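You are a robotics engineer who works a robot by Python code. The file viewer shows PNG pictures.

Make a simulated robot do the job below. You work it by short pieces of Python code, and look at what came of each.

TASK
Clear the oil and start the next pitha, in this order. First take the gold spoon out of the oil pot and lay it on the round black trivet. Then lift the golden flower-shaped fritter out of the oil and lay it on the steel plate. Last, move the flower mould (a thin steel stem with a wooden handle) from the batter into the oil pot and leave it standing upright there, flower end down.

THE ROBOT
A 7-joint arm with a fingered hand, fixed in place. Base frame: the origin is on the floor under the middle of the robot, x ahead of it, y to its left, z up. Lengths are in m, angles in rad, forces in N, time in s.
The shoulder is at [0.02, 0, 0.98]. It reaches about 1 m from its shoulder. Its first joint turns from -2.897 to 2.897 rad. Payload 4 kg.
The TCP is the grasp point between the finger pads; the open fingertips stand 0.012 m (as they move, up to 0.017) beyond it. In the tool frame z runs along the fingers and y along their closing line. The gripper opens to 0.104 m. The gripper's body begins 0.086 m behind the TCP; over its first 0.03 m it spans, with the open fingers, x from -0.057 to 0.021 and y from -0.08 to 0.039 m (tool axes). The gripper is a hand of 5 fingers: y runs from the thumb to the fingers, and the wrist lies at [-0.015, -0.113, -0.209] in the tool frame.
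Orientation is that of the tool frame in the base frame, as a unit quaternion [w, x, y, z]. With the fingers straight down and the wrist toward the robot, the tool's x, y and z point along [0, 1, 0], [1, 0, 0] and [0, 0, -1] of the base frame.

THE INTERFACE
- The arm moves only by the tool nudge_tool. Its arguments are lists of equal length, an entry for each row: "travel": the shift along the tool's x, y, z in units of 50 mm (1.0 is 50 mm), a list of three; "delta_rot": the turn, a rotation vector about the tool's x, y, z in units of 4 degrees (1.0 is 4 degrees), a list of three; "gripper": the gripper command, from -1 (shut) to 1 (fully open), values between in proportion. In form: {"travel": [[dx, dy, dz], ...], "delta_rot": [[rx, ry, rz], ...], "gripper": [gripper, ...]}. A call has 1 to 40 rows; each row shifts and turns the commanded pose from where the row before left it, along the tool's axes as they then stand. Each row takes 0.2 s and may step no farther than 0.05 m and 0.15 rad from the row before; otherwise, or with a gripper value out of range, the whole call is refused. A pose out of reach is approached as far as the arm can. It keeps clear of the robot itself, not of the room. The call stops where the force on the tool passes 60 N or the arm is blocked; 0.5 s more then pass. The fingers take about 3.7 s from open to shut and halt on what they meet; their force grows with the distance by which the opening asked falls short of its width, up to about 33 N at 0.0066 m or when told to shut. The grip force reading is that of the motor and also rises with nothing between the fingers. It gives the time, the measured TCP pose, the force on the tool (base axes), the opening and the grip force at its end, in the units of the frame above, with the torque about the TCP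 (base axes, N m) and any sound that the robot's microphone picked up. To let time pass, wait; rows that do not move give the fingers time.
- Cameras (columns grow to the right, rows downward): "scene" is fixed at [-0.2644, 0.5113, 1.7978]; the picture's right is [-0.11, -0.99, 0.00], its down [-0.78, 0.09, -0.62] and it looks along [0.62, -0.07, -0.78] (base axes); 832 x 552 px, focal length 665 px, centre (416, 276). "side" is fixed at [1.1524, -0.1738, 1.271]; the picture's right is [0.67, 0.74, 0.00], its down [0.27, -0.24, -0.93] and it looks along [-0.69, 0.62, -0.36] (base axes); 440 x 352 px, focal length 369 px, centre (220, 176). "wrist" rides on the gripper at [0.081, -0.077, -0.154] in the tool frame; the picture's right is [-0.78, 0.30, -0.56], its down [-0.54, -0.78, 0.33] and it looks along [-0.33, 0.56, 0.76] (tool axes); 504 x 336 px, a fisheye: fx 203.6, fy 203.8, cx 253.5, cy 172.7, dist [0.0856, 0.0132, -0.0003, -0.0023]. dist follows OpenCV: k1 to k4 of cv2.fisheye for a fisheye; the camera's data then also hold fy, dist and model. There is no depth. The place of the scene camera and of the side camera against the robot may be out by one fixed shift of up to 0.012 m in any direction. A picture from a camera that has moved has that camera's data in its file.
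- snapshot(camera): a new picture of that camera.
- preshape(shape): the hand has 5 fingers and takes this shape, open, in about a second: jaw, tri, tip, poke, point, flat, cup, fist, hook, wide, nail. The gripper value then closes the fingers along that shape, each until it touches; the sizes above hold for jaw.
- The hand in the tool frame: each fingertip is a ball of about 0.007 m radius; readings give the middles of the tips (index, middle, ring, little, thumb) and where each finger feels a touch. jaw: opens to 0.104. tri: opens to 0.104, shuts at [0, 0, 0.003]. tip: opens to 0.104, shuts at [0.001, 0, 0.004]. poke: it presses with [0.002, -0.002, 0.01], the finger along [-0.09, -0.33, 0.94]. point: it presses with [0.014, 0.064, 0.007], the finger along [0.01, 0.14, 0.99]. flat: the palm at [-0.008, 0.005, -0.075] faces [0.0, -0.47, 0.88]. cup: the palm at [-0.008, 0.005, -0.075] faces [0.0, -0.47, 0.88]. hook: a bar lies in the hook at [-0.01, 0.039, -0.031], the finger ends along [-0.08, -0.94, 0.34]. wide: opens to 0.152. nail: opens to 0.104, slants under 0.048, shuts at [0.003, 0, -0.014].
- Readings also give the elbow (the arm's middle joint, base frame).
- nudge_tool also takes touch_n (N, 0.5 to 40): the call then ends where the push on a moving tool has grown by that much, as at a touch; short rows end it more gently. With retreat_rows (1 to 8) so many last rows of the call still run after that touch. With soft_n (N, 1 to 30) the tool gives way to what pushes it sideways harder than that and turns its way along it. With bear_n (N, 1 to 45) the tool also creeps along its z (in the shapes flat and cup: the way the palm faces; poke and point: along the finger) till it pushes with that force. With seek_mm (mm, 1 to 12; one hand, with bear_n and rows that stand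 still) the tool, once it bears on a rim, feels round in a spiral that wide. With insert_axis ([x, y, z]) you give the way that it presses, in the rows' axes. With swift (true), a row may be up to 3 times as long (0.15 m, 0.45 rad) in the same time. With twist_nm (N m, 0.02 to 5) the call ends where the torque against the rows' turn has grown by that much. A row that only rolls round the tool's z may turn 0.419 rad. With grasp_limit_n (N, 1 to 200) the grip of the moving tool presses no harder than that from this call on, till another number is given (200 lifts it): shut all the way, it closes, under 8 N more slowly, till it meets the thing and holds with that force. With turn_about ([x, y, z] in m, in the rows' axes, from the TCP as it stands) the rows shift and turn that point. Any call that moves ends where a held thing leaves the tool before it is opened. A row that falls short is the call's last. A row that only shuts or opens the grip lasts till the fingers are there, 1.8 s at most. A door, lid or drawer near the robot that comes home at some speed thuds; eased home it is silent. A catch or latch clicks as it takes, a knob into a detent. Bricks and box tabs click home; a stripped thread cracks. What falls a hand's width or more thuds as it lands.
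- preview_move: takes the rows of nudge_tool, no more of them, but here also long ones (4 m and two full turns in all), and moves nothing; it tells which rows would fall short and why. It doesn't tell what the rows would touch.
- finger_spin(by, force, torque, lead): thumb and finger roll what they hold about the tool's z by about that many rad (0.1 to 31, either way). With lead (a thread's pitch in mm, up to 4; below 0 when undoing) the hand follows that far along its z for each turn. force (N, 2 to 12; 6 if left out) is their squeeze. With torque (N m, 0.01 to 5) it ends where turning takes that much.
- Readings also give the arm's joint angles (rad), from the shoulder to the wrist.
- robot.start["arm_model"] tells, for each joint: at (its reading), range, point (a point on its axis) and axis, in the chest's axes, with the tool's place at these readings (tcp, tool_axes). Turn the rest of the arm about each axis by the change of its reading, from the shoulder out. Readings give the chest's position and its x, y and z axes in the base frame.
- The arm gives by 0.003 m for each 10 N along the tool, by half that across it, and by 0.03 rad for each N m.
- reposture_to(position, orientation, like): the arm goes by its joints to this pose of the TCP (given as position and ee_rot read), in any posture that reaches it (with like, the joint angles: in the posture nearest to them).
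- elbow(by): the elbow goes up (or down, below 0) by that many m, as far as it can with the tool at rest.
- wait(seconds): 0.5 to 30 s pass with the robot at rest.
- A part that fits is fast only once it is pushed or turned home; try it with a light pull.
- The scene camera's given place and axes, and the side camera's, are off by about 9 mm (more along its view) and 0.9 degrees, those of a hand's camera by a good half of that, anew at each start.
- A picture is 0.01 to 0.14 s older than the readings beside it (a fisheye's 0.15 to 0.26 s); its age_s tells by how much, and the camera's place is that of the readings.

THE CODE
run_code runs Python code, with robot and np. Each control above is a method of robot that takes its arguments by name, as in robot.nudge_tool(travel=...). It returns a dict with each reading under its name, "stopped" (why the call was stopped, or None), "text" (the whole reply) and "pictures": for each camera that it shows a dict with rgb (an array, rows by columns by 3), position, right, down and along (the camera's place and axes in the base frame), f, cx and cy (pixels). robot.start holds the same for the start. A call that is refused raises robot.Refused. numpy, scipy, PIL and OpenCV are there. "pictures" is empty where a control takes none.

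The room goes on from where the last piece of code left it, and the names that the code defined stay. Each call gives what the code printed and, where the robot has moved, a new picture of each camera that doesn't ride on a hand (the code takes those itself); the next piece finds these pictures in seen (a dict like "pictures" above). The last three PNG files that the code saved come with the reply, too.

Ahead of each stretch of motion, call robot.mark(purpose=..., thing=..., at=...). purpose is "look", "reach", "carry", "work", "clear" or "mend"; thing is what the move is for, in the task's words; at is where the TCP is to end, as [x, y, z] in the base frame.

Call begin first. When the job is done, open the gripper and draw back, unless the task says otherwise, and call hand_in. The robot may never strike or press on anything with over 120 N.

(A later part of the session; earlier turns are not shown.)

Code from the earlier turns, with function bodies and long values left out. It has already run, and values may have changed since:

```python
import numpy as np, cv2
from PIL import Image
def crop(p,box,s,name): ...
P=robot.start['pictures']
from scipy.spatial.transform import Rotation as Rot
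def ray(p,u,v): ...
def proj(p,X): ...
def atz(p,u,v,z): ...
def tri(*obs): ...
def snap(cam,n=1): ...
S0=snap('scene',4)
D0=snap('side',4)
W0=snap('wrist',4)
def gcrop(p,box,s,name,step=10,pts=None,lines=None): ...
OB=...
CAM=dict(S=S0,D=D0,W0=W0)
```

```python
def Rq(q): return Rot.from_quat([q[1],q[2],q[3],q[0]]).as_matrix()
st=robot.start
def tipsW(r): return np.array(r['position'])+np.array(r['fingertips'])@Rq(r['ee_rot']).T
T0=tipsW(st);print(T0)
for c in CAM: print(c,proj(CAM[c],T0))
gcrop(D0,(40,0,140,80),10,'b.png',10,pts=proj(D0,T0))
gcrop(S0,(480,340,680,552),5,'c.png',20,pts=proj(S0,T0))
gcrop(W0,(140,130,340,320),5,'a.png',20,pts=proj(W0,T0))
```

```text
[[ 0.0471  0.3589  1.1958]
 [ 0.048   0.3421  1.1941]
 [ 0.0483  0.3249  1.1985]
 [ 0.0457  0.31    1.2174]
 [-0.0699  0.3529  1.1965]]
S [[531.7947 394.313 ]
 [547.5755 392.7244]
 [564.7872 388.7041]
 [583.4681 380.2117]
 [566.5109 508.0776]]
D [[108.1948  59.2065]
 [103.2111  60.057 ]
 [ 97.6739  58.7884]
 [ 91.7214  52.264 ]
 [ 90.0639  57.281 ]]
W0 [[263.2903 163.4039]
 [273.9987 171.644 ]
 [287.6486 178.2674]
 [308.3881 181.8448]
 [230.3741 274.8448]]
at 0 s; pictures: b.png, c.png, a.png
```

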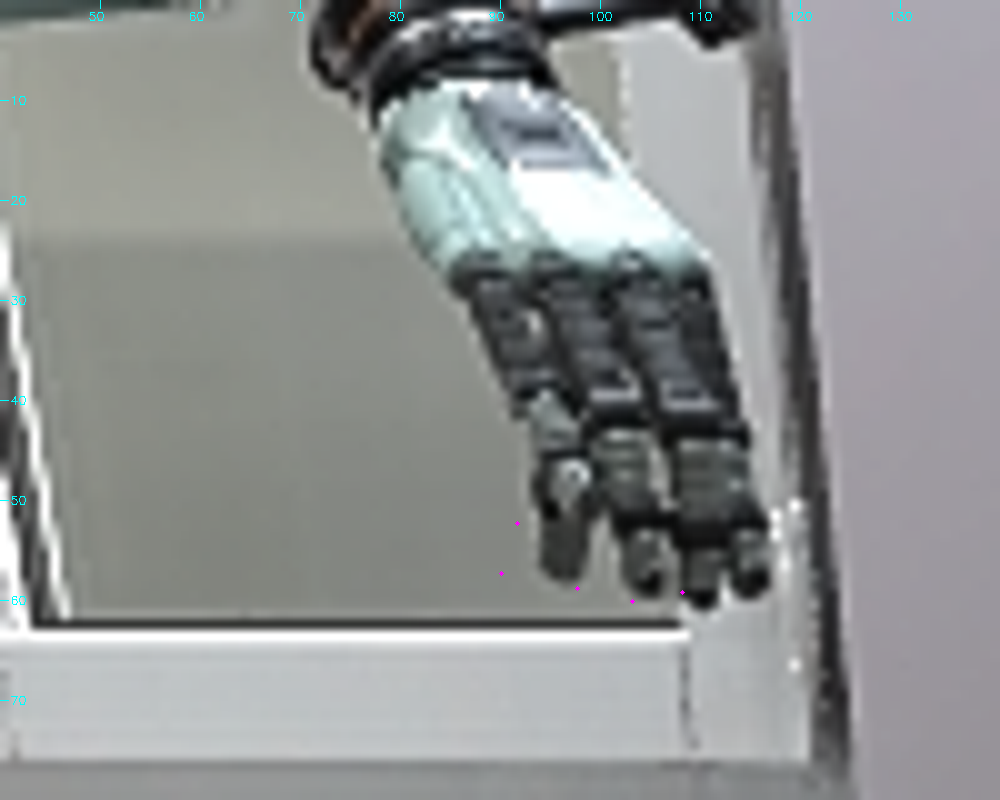

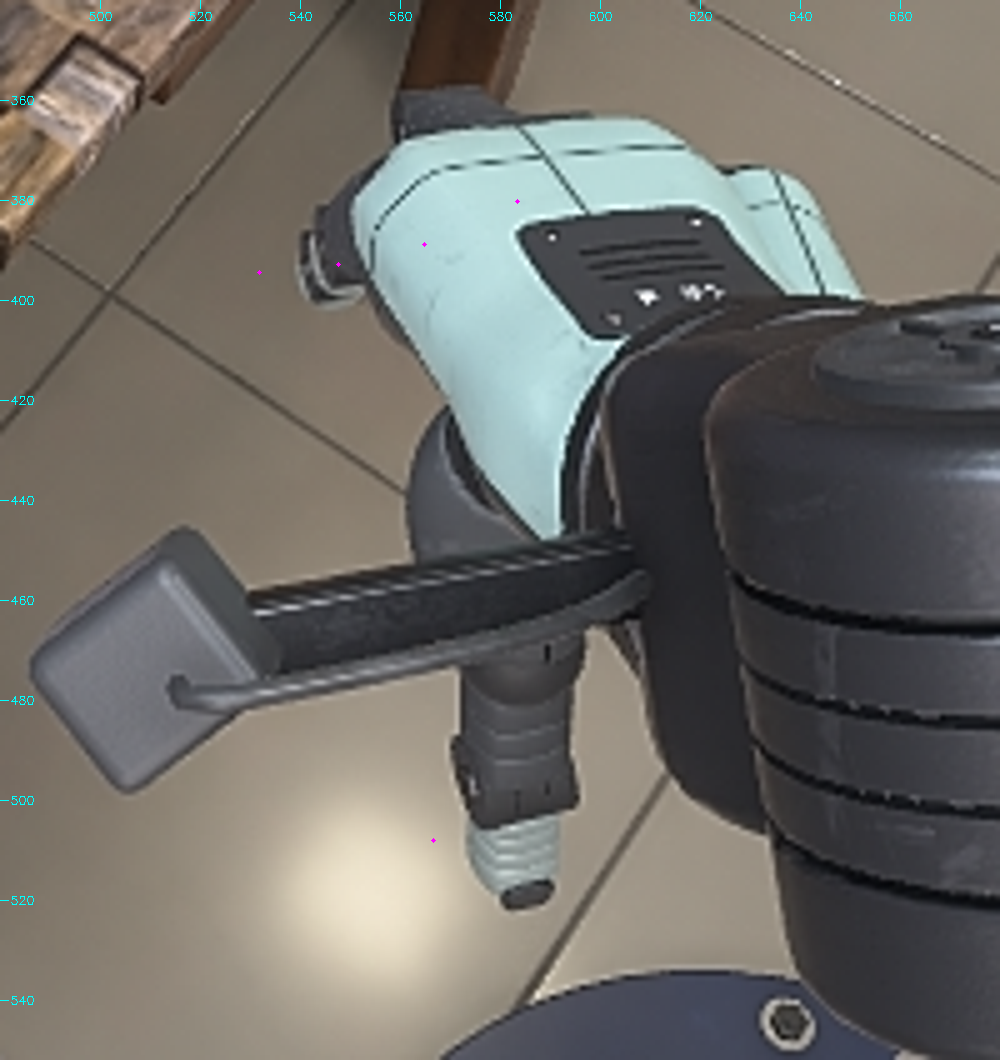

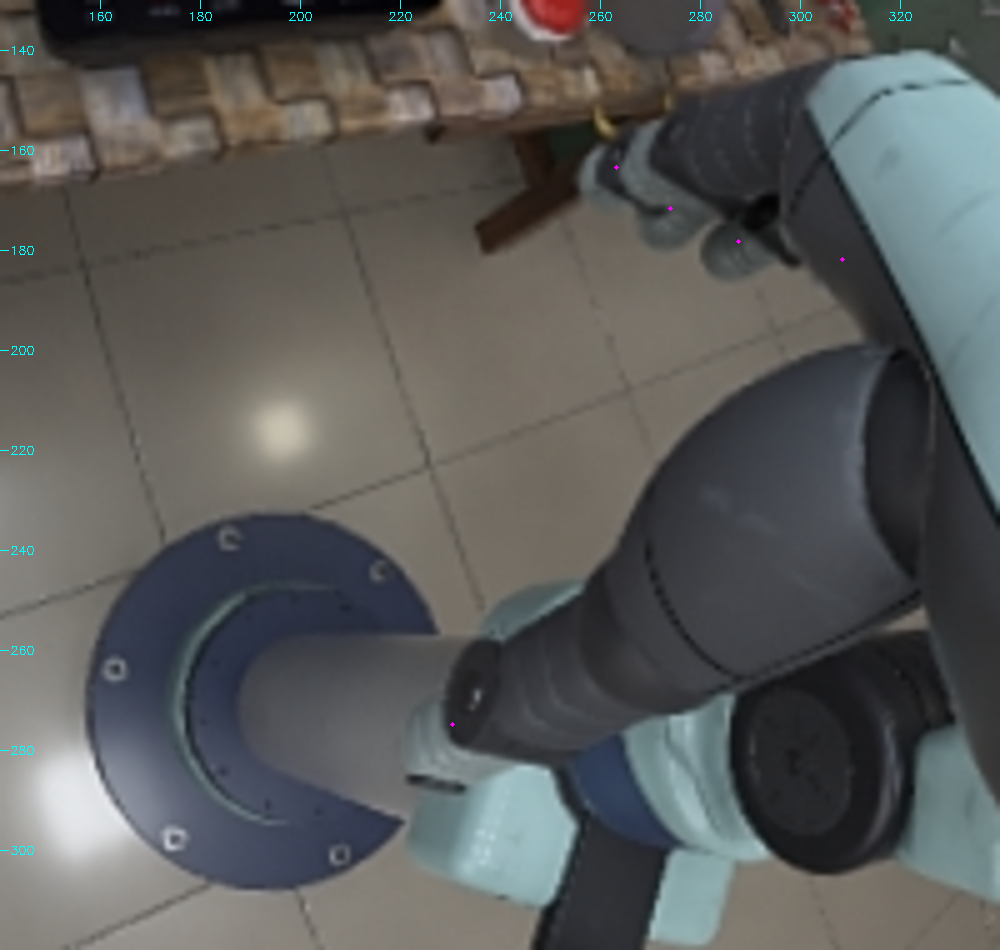

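```python
from scipy.optimize import least_squares
def adj(p,x):
    q=dict(p);M=np.stack([p['right'],p['down'],p['along']],1)
    U,_,Vt=np.linalg.svd(M);M=U@Vt
    M2=M@Rot.from_rotvec(x[3:6]).as_matrix()
    q['position']=np.array(p['position'])+M@x[:3];q['right'],q['down'],q['along']=M2.T
    return q
OB['J']['S']=(194,449.5); OB['K']['S']=(211,475.5); OB['L']['S']=(233.6,509.3);OB['J']['W0']=(50.75,60.5);OB['K']['W0']=(57.2,89)
KN=[('D',T0[0],(114.8,57.5),1),('D',T0[1],(110.2,58.6),1),('D',T0[2],(104.6,57.4),1),('D',T0[4],(96.3,56),1),
    ('S',T0[4],(583.5,512),2.5),('S',T0[0],(547,394.5),2.5),
    ('W0',T0[0],(262,165.5),1.5),('W0',T0[1],(273.5,173.5),1.5),('W0',T0[2],(286.5,180),1.5),('W0',T0[4],(228,279),2.5)]
BOLT=[(186,237.6),(162.8,263.8),(174.8,297.8),(207.8,301.0),None,(215.8,244.2)]
for b in BOLT:
    if b: print(atz(W0,*b,0.02))
print(atz(S0,637.8,544.8,0.02))
LEVEL=[list('ABCDEF'),list('HI')];PLUMB=[list('JKL')]
def cidx(c): return {'S':0,'D':1,'W':2}[c[0]]
def BA(verbose=True):
    global CX,PT,C
    names=list(OB)
    X0=np.array([tri(*[(CAM[c],*uv) for c,uv in OB[n].items()])[0] for n in names])
    def res(x):
        cx=x[:18].reshape(3,6);X=dict(zip(names,x[18:].reshape(-1,3)))
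        C={c:adj(CAM[c],cx[cidx(c)]) for c in CAM}
        r=[]
        for n in names:
            for c,uv in OB[n].items(): r+=list((proj(C[c],X[n])-uv)/0.6)
        for c,Xk,uv,s in KN: r+=list((proj(C[c],Xk)-uv)/s)
        for L in LEVEL:
            z=np.array([X[n][2] for n in L]); r+=list((z-z.mean())/0.001)
        for L in PLUMB:
            z=np.array([X[n][:2] for n in L]); r+=list(((z-z.mean(0))/0.002).ravel())
        for i,(sp,sr) in enumerate([(.009,.011),(.009,.011),(.0035,.006)]):
            r+=list(cx[i,:3]/sp)+list(cx[i,3:]/sr)
        return np.array(r)
    s=least_squares(res,np.r_[np.zeros(18),X0.ravel()],loss='soft_l1',f_scale=2,x_scale=0.01)
    CX=s.x[:18].reshape(3,6);PT=dict(zip(names,s.x[18:].reshape(-1,3)))
    C={c:adj(CAM[c],CX[cidx(c)]) for c in CAM}
    sd=np.sqrt(np.diag(np.linalg.inv(s.jac.T@s.jac)))[18:].reshape(-1,3)
    if verbose:
        print(CX,s.cost)
        for i,n in enumerate(names): print(n,PT[n],sd[i],{c:(proj(C[c],PT[n])-uv).round(1).tolist() for c,uv in OB[n].items()})
        for c,Xk,uv,_ in KN: print(c,(proj(C[c],Xk)-uv).round(1),end=' ')
BA()
for b in BOLT:
    if b: print(atz(C['W0'],*b,0.02))
print(atz(C['S'],637.8,544.8,0.02))
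```

```text
[0.1545 0.1327 0.02  ]
[-0.0572  0.1957  0.02  ]
[-0.2168  0.042   0.02  ]
[-0.1645 -0.1707  0.02  ]
[ 0.2056 -0.0763  0.02  ]
[ 0.1974 -0.1165  0.02  ]
[[-0.0008  0.0004  0.0063  0.0012 -0.0202 -0.0001]
 [-0.0063  0.0028  0.     -0.0045 -0.0139  0.0057]
 [ 0.0012 -0.002  -0.0004  0.0014 -0.0006  0.0038]] 9.83962076343407
A [0.2496 0.5382 0.8213] [0.0029 0.0026 0.0035] {'S': [0.1, 0.2], 'D': [0.2, 0.2], 'W0': [0.1, -0.1]}
B [0.2775 0.5102 0.8208] [0.003  0.0025 0.0035] {'S': [-0.0, -0.1], 'D': [-0.0, -0.3], 'W0': [0.0, 0.1]}
C [0.3067 0.4817 0.8211] [0.0031 0.0025 0.0034] {'S': [0.2, 0.1], 'D': [0.2, 0.0], 'W0': [-0.0, -0.1]}
D [0.3416 0.4462 0.821 ] [0.0033 0.0026 0.0034] {'S': [-0.1, -0.2], 'D': [-0.2, -0.1], 'W0': [-0.2, 0.2]}
E [0.3987 0.3899 0.8215] [0.0036 0.0027 0.0034] {'S': [0.1, 0.0], 'D': [0.3, 0.2], 'W0': [-0.2, 0.3]}
F [0.3397 0.5882 0.8207] [0.0034 0.0029 0.0035] {'S': [-0.1, -0.3], 'D': [-0.4, -0.3], 'W0': [-0.2, 0.1]}
G [0.481  0.2742 0.8145] [0.0041 0.003  0.0037] {'S': [-0.1, 0.1], 'D': [0.1, 0.0], 'W0': [0.4, 0.0]}
H [0.6044 0.2608 0.7636] [0.0048 0.0035 0.0042] {'S': [0.1, -0.1], 'D': [0.2, -0.2], 'W0': [0.1, 0.3]}
I [0.6778 0.2009 0.7641] [0.0052 0.0039 0.0043] {'S': [-0.3, 0.2], 'D': [-0.3, 0.2], 'W0': [0.2, -0.5]}
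J [0.1194 0.7693 1.0039] [0.0028 0.0031 0.0033] {'S': [-0.1, -0.2], 'D': [-0.4, -0.0], 'W0': [-0.0, 0.3]}
K [0.1193 0.7693 0.9186] [0.0029 0.0033 0.0038] {'S': [0.1, 0.2], 'D': [0.1, -0.0], 'W0': [0.0, -0.2]}
L [0.1188 0.7684 0.7891] [0.0031 0.0035 0.0046] {'S': [0.0, -0.1], 'D': [-0.1, 0.3], 'W0': [-0.3, -0.3]}
M [0.9428 0.5413 1.028 ] [0.0131 0.0045 0.0079] {'S': [-0.2, 0.1], 'W0': [0.6, 0.2]}
N [0.5617 0.5216 0.9198] [0.0087 0.0032 0.0082] {'S': [0.3, -0.2], 'W0': [-0.7, -0.1]}
D [0.2 0.1] D [-0.2 -0.1] D [-0.  -0.2] D [ 0.5 -0.1] S [-0.3  0.1] S [0.6 1.8] W0 [ 0.3 -0. ] W0 [-0.5  0.1] W0 [0.2 0.1] W0 [ 1.6 -2. ] [0.1585 0.1363 0.02  ]
[-0.0533  0.1998  0.02  ]
[-0.2132  0.0464  0.02  ]
[-0.1612 -0.1662  0.02  ]
[ 0.2092 -0.0729  0.02  ]
[ 0.2106 -0.0782  0.02  ]
at 0 s; pictures: none, as the robot has not moved
```

```python
def circ(c,r,n=90):
    t=np.linspace(0,2*np.pi,n);return np.array(c)+r*np.stack([np.cos(t),np.sin(t),0*t],1)
def fitc(obs,x0,z=None):
    def res(x):
        r=[]
        for cam,pts in obs:
            L=proj(cam,circ([x[0],x[1],x[2] if z is None else z],x[3],2000))
            for q in pts:
                d=np.linalg.norm(L-q,axis=1);i=min(d.argmin(),1998);t=L[i+1]-L[i];t/=np.linalg.norm(t)
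                e=np.array(q)-L[i];r.append(t[0]*e[1]-t[1]*e[0])
        return np.array(r)
    s=least_squares(res,x0,diff_step=1e-4);return s.x,np.abs(s.fun).max()
cv=lambda pts,o,s:np.array(pts)/s+o
rimO,e=fitc([(C['S'],cv([(107,530),(770,500),(450,260),(420,778),(200,710),(660,700),(220,335)],(260,200),6)),
 (C['D'],cv([(85,308),(855,315),(470,183),(500,443)],(225,140),12)),
 (C['W0'],cv([(104,205),(495,305),(245,110),(360,400)],(140,30),7))],[.45,.6,.89,.09]);print(rimO,e)
rimI,e=fitc([(C['S'],cv([(158,540),(712,505),(450,303),(420,733)],(260,200),6)),
 (C['D'],cv([(157,305),(792,315),(470,208),(480,417)],(225,140),12)),
 (C['W0'],cv([(140,208),(458,298),(245,133),(350,372)],(140,30),7))],[.45,.6,.89,.08]);print(rimI,e)
triv,e=fitc([(C['S'],cv([(88,340),(413,325),(255,217),(245,451)],(350,110),4)),
 (C['D'],cv([(613,705),(958,745),(750,624),(825,832)],(130,95),4))],[.75,.45,.77,.08]);print(triv,e)
plate,e=fitc([(C['S'],cv([(476,500),(924,525),(690,346),(735,681)],(350,110),4)),
 (C['D'],cv([(69,765),(505,745),(305,619),(265,897)],(130,95),4))],[.62,.2,.77,.11]);print(plate,e)
plateI,e=fitc([(C['S'],cv([(506,510),(888,535),(690,387)],(350,110),4)),
 (C['D'],cv([(100,780),(477,765),(300,656)],(130,95),4))],[.62,.2,.76,.09]);print(plateI,e)
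def ov(c): return [proj(C[c],circ(x[:3],x[3])) for x in (rimO,rimI,triv,plate,plateI)]+[proj(C[c],circ([rimO[0],rimO[1],.822],.073))]
gcrop(S0,(260,150,600,360),4,'a.png',20,lines=ov('S'))
o,d=ray(C['S'],373.5,224.25)
ln=np.array([o+d*(z-o[2])/d[2] for z in np.arange(.89,.96,.01)])
print(ln,proj(C['D'],ln))
gcrop(D0,(225,140,305,205),14,'b.png',10,lines=ov('D'),pts=proj(C['D'],ln))
gcrop(W0,(140,30,290,150),7,'c.png',10,lines=ov('W0'),pts=proj(C['W0'],ln))
```

```text
[0.4538 0.599  0.8936 0.0947] 0.6521956118022245
[0.4537 0.6007 0.8921 0.0786] 0.5159898080215615
[0.7912 0.434  0.7685 0.0905] 1.043420383904303
[0.6308 0.2173 0.7742 0.1149] 0.621092849319107
[0.6313 0.217  0.7593 0.0993] 0.8364901125666705
[[0.5895 0.5225 0.89  ]
 [0.5801 0.5224 0.9   ]
 [0.5706 0.5222 0.91  ]
 [0.5612 0.5221 0.92  ]
 [0.5518 0.522  0.93  ]
 [0.5424 0.5219 0.94  ]
 [0.533  0.5218 0.95  ]] [[282.2877 186.3879]
 [279.6491 181.8359]
 [277.0261 177.311 ]
 [274.4188 172.8129]
 [271.8269 168.3416]
 [269.2503 163.8966]
 [266.6888 159.4778]]
at 0 s; pictures: a.png, b.png, c.png
```

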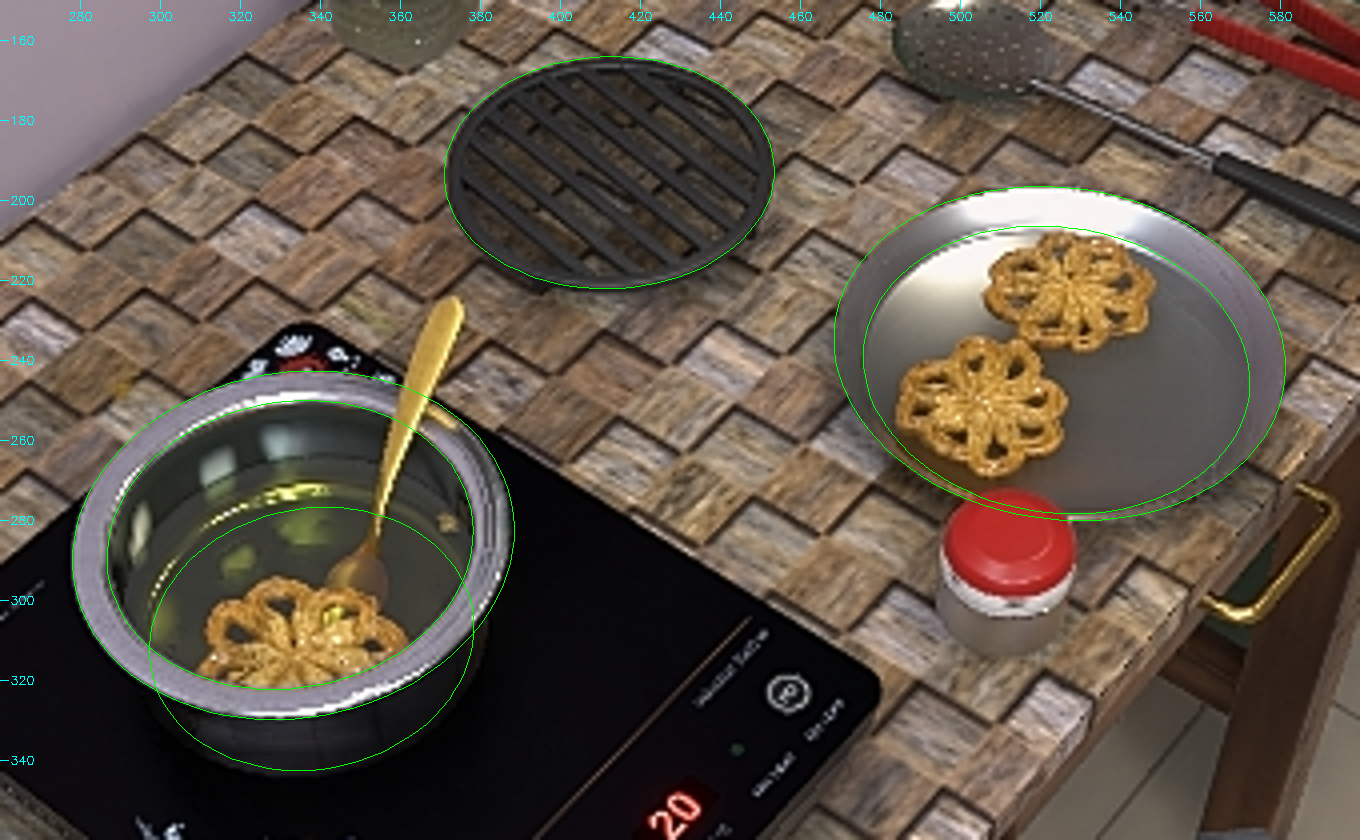

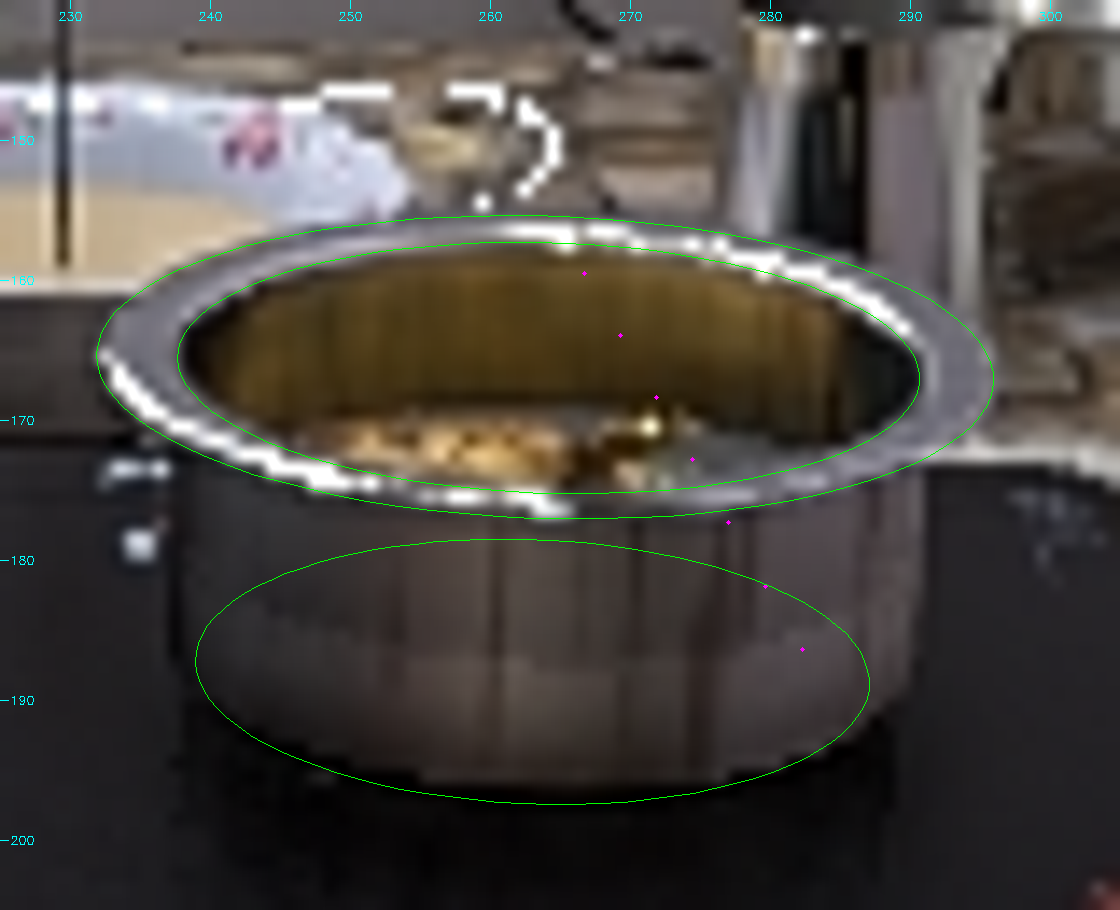

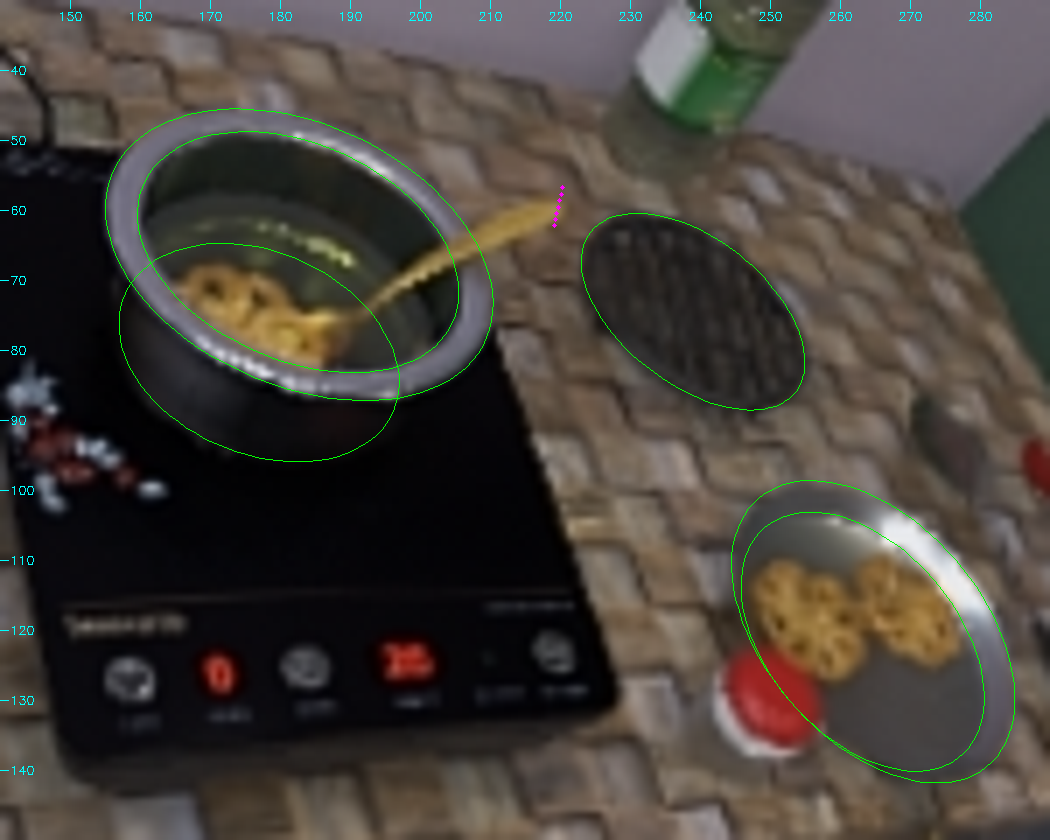

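```python
gcrop(S0,(300,215,390,330),10,'a.png',10)
for z in (.83,.84,.85,.86):
    c=atz(C['S'],333.3,314.5,z); l=atz(C['S'],308.5,318,z); r=atz(C['S'],362,311,z);t=atz(C['S'],330,293.6,z)
    print(z,c,np.linalg.norm(l-r),np.linalg.norm(t-c),proj(C['D'],c),proj(C['W0'],c),np.linalg.norm(c[:2]-rimO[:2]))
print('plate fritter dia',np.linalg.norm(atz(C['S'],484,250,.764)-atz(C['S'],527,251,.764)))
gcrop(S0,(270,230,400,345),8,'b.png',10,lines=[proj(C['S'],circ([rimO[0],rimO[1],z],.077)) for z in(.85,)])
gcrop(D0,(225,140,305,205),14,'c.png',10,lines=[proj(C['D'],circ([rimO[0],rimO[1],z],.077)) for z in(.85,)])
a=atz(C['S'],*cv([(135,262)],(350,110),4)[0],.77);b=atz(C['S'],*cv([(330,415)],(350,110),4)[0],.77);print('bars',(a-b)/np.linalg.norm(a-b))
```

```text
0.83 [0.4353 0.6067 0.83  ] 0.09513285562834767 0.04761984152686627 [260.1839 182.6035] [173.5978  79.424 ] 0.02004489125404747
0.84 [0.4281 0.6057 0.84  ] 0.09414460575642478 0.0471251617237733 [258.3438 179.0483] [173.4815  78.6538] 0.026597481734211368
0.85 [0.4208 0.6048 0.85  ] 0.09315635588450191 0.04663048192068023 [256.5064 175.4981] [173.3617  77.8573] 0.03345991378020289
0.86 [0.4136 0.6038 0.86  ] 0.09216810601257903 0.046135802117587055 [254.6715 171.953 ] [173.2383  77.0333] 0.04047489409643109
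plate fritter dia 0.08723544731531983
bars [0.8068 0.5908 0.    ]
at 0 s; pictures: a.png, b.png, c.png
```

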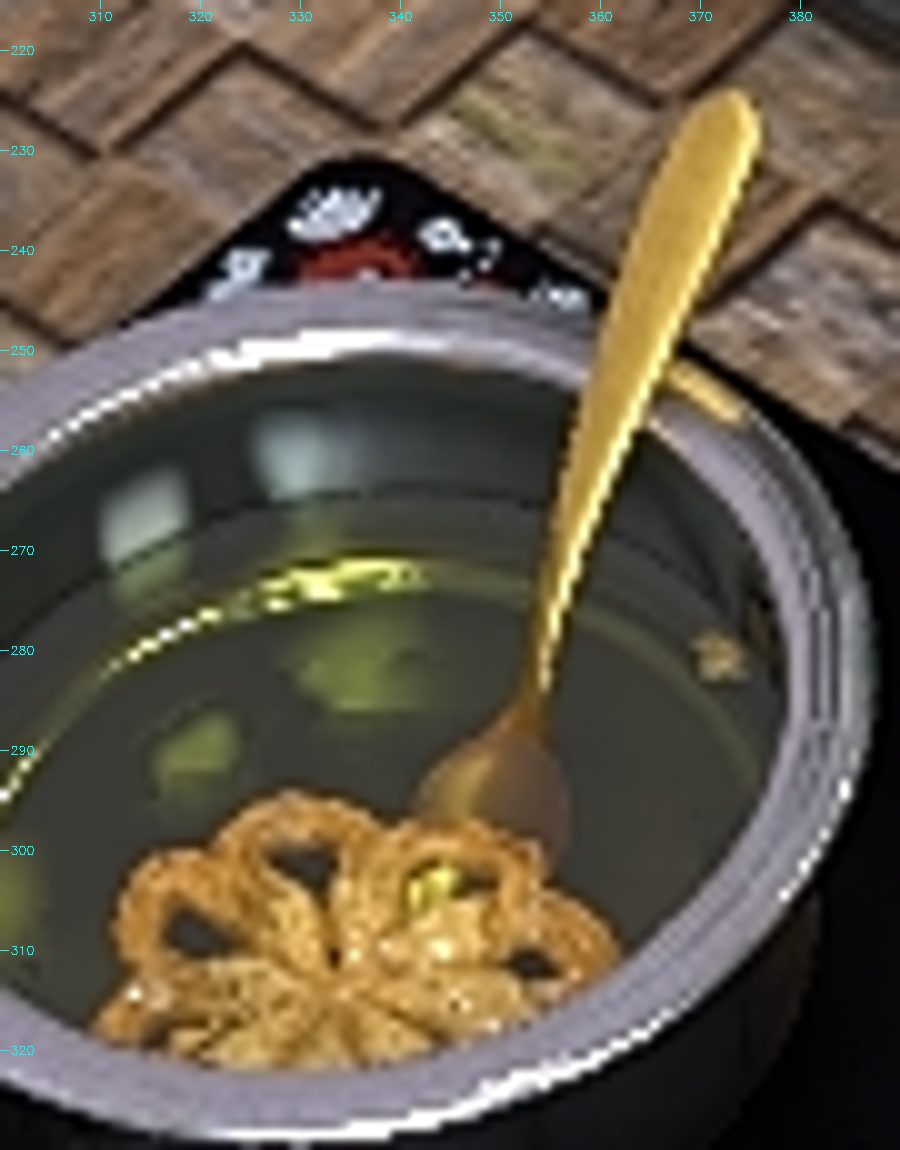

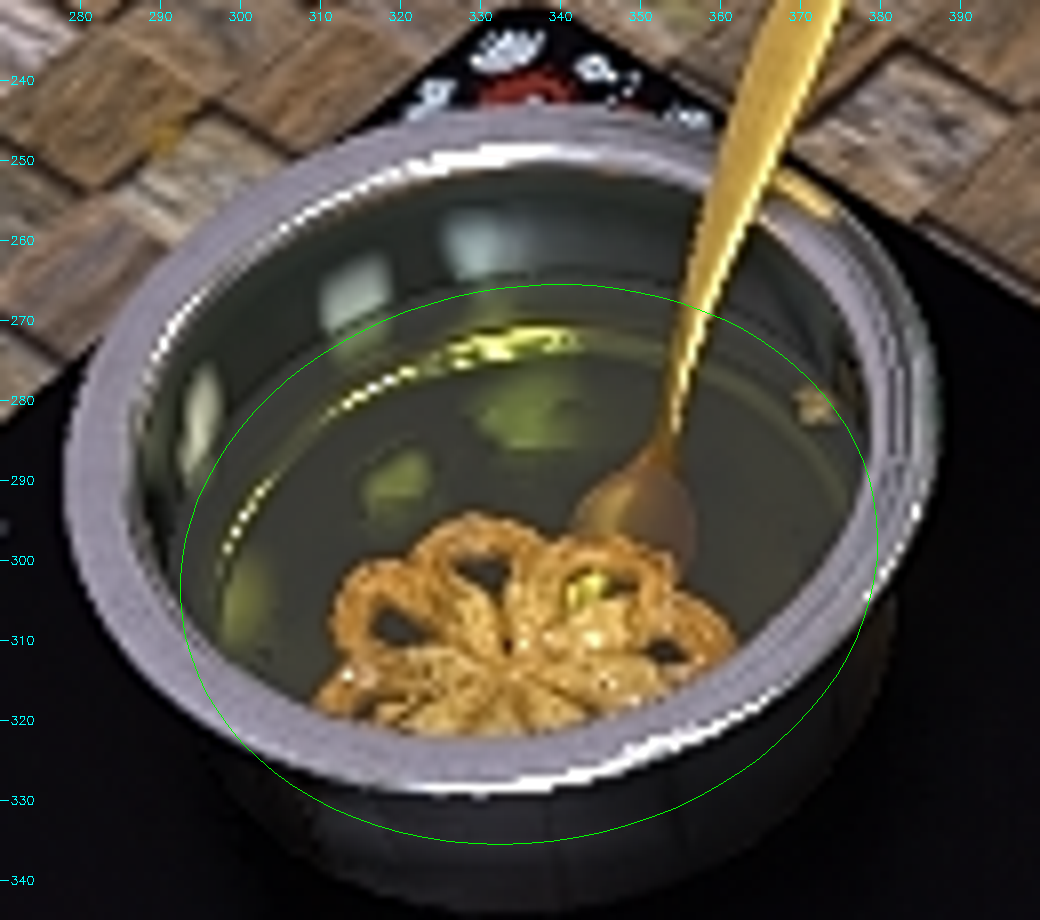

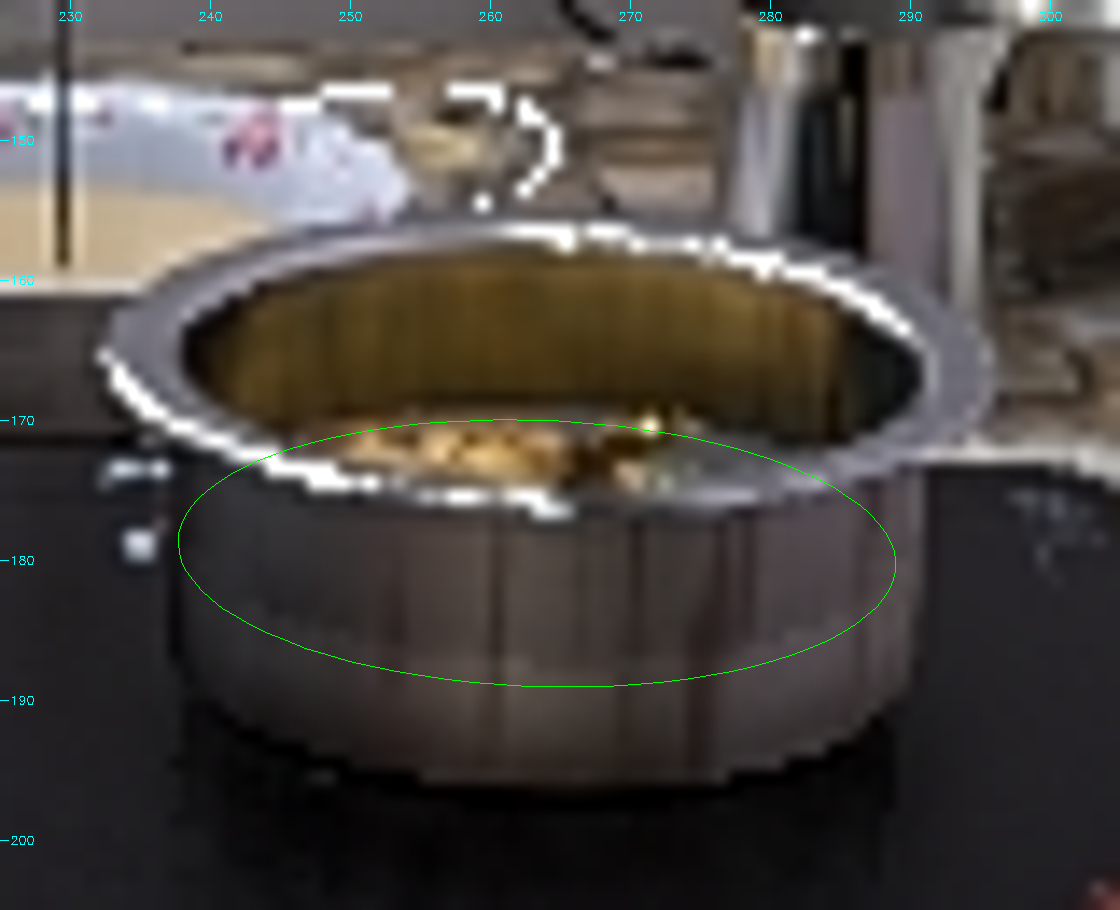

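```python
tip=atz(C['S'],373.7,224,.926);rc=atz(C['S'],362,254,.895);nk=atz(C['S'],353.5,284,.852);bw=atz(C['S'],349,298,.833)
for q in(tip,rc,nk,bw):print(q,np.linalg.norm(q[:2]-rimO[:2]))
print('width',np.linalg.norm(atz(C['S'],364,236,.914)-atz(C['S'],372,240,.914)))
from scipy.spatial.transform import Slerp
from scipy.interpolate import CubicSpline,PchipInterpolator
last=robot.start;G=1.0
def pose(r=None):
    r=r or last;return np.array(r['position'],float),Rq(r['ee_rot'])
def unit(v): v=np.array(v,float);return v/np.linalg.norm(v)
def Ryz(y,z):
    z=unit(z);y=unit(np.array(y)-np.dot(y,z)*z);return np.stack([np.cross(y,z),y,z],1)
def rv(ax,deg): return Rot.from_rotvec(unit(ax)*np.radians(deg)).as_matrix()
def plan(wps,step=.04,rstep=.12,start=None,g0=None,ease=True):
    p0,R0=start or pose();g0=G if g0 is None else g0
    ps=[p0];Rs=[R0];gs=[g0]
    for w in wps:
        ps.append(np.array(w[0],float));Rs.append(Rs[-1] if w[1] is None else w[1]);gs.append(gs[-1] if len(w)<3 or w[2] is None else w[2])
    steps=step if hasattr(step,'__len__') else [step]*len(wps)
    t=[0]
    for i in range(1,len(ps)):
        t.append(t[-1]+max(np.linalg.norm(ps[i]-ps[i-1])/steps[i-1],Rot.from_matrix(Rs[i-1].T@Rs[i]).magnitude()/rstep,.5))
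    t=np.array(t);n=int(np.ceil(t[-1]))+(1 if ease and t[-1]>3 else 0)
    w=np.ones(n)
    if ease and n>4: w[0]=w[-1]=.5
    tt=np.clip(np.r_[0,np.cumsum(w)]/w.sum()*t[-1],0,t[-1])
    Pp=PchipInterpolator(t,np.array(ps))(tt);RR=Slerp(t,Rot.from_matrix(np.array(Rs)))(tt).as_matrix();gg=np.interp(tt,t,gs)
    tr=[(RR[i].T@(Pp[i+1]-Pp[i])/.05).tolist() for i in range(n)]
    dr=[(Rot.from_matrix(RR[i].T@RR[i+1]).as_rotvec()/np.radians(4)).tolist() for i in range(n)]
    return dict(travel=tr,delta_rot=dr,gripper=[float(np.clip(g,-1,1)) for g in gg[1:]])
def do(rows,**kw):
    global last,G
    last=robot.nudge_tool(**rows,**kw);G=rows['gripper'][-1];print(last['text']);return last
def go(wps,step=.04,rstep=.12,**kw): return do(plan(wps,step,rstep),**kw)
def grip(g,n=1,**kw): return do(dict(travel=[[0,0,0]]*n,delta_rot=[[0,0,0]]*n,gripper=[g]*n),**kw)
gv=lambda w:2*w/.104-1
h=unit([*(tip-nk)[:2],0]);print(h)
ax=unit(tip-rc);print(ax,np.degrees(np.arcsin(ax[2])))
yv=np.array([-h[1],h[0],0]);sl=np.radians(30)
Rs=Ryz(yv,h*np.sin(sl)+np.array([0,0,-np.cos(sl)]));print(Rs)
gs=tip-.027*ax;pre=gs-.07*Rs[:,2];print(gs,pre)
print(robot.preview_move(**plan([(pre-.08*Rs[:,2]+[-.06,-.04,0],Rs),(pre,Rs),(gs,Rs)]))['text'])
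```

```text
[0.5561 0.5216 0.926 ] 0.12830080720812956
[0.5149 0.5469 0.895 ] 0.08030107072311184
[0.4828 0.5671 0.852 ] 0.04312919857254954
[0.4666 0.5775 0.833 ] 0.025042665341271565
width 0.01759223856595526
[ 0.8503 -0.5263  0.    ]
[ 0.7183 -0.4392  0.5395] 32.65277933995385
[[-0.7364  0.5263  0.4251]
 [ 0.4558  0.8503 -0.2632]
 [-0.5     0.     -0.866 ]]
[0.5367 0.5335 0.9114] [0.507  0.5519 0.9721]
every row is in reach
fingertips at the last pose, as now bent (base frame): [[0.565, 0.586, 0.907], [0.578, 0.578, 0.915], [0.589, 0.572, 0.927], [0.591, 0.568, 0.951], [0.507, 0.484, 0.911]]
at 0 s; pictures: scene, side
```

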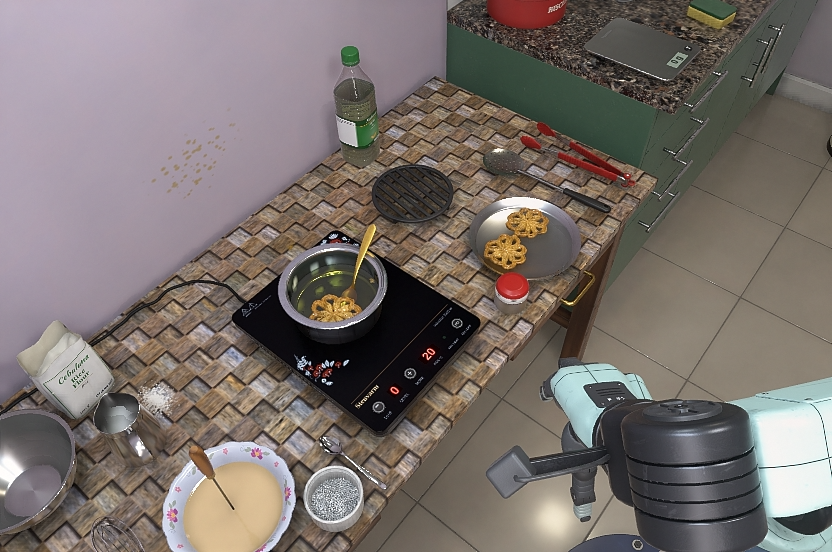

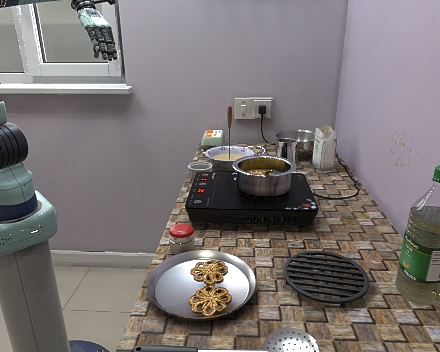

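```python
robot.mark(purpose='reach',thing='gold spoon',at=gs.tolist())
last=robot.preshape(shape='tri');print(last['fingertips'])
go([(pre-.08*Rs[:,2]+[-.06,-.04,0],Rs,gv(.05)),(pre,Rs,gv(.044))])
CAM['W1']=W1=snap('wrist',3);r1=last
C['W1']=adj(W1,CX[2])
gcrop(W1,(0,0,504,336),2.5,'a.png',20,lines=ov('W1'),pts=proj(C['W1'],[tip,rc,nk,bw,gs,*tipsW(last),*PT.values()]))
```

```text
[[0.0089, 0.0579, 0.0035], [-0.0092, 0.059, 0.0042], [-0.0254, -0.0081, -0.0499], [-0.0361, -0.0092, -0.0549], [-0.0003, -0.059, 0.0022]]
time: 4.9
position: [0.5064, 0.5526, 0.9734]
ee_rot: [0.247, 0.266, 0.929, -0.069]
ft_force: [0.3, -0.1, 0.1]
torque: [-0.02, 0.0, -0.03]
finger_gap: 0.0445
gripper_force: 0.1
shape: tri
fingertips: [[0.0095, 0.0289, 0.0036], [-0.0085, 0.0289, 0.0043], [-0.0252, -0.0071, -0.0568], [-0.0371, -0.0084, -0.0618], [-0.0002, -0.0303, 0.0031]]
joint angles: [1.723, -0.869, 2.251, 1.141, 0.412, 0.616, -0.436]
elbow: [0.0644, 0.2874, 1.2238]
joints allow a turn about the tool's z of: [1.745, -1.222]
chest position: [0.0, 0.0003, 0.9795]
chest axes: [[1.0, 0.0, 0.0], [0.0, 1.0, 0.0], [0.0, 0.0, 1.0]]
at 5 s; pictures: scene, side, a.png
```

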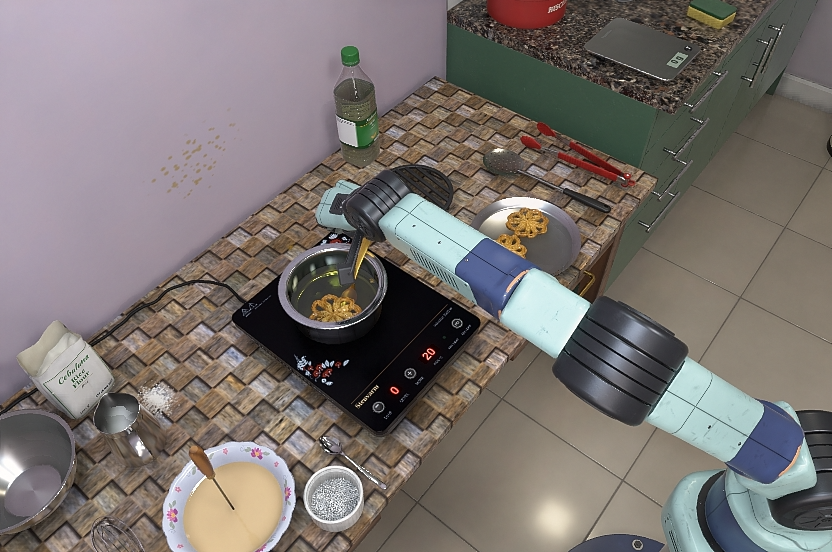

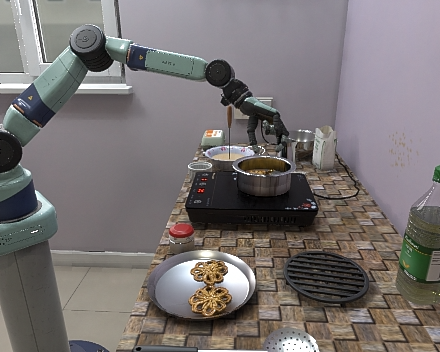

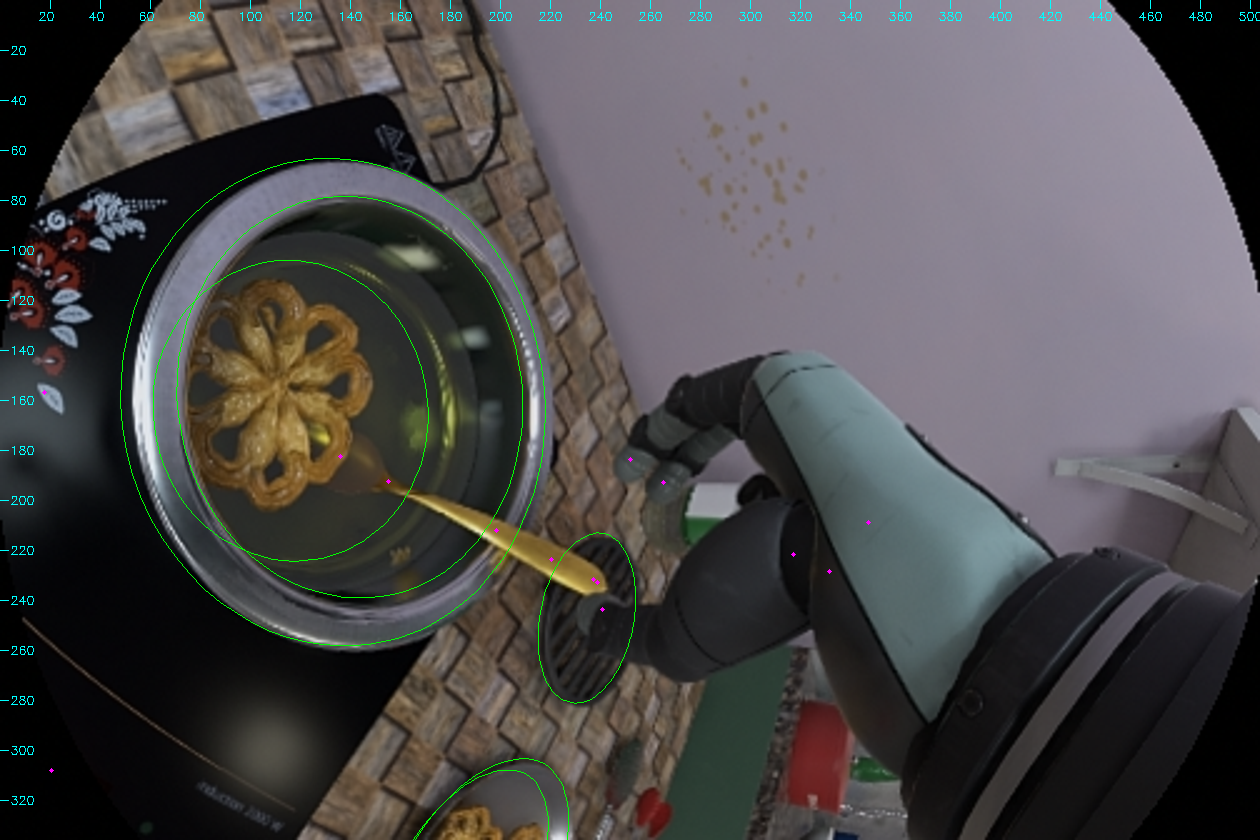

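```python
gcrop(W1,(0,100,280,270),5,'a.png',20)
D1=snap('side',3);S1=snap('scene',2);T1=tipsW(r1)
gcrop(D1,(235,100,315,190),11,'b.png',10,pts=proj(C['D'],T1))
gcrop(W1,(40,50,240,270),5,'c.png',20)
```

```text
at 5 s; pictures: a.png, b.png, c.png
```

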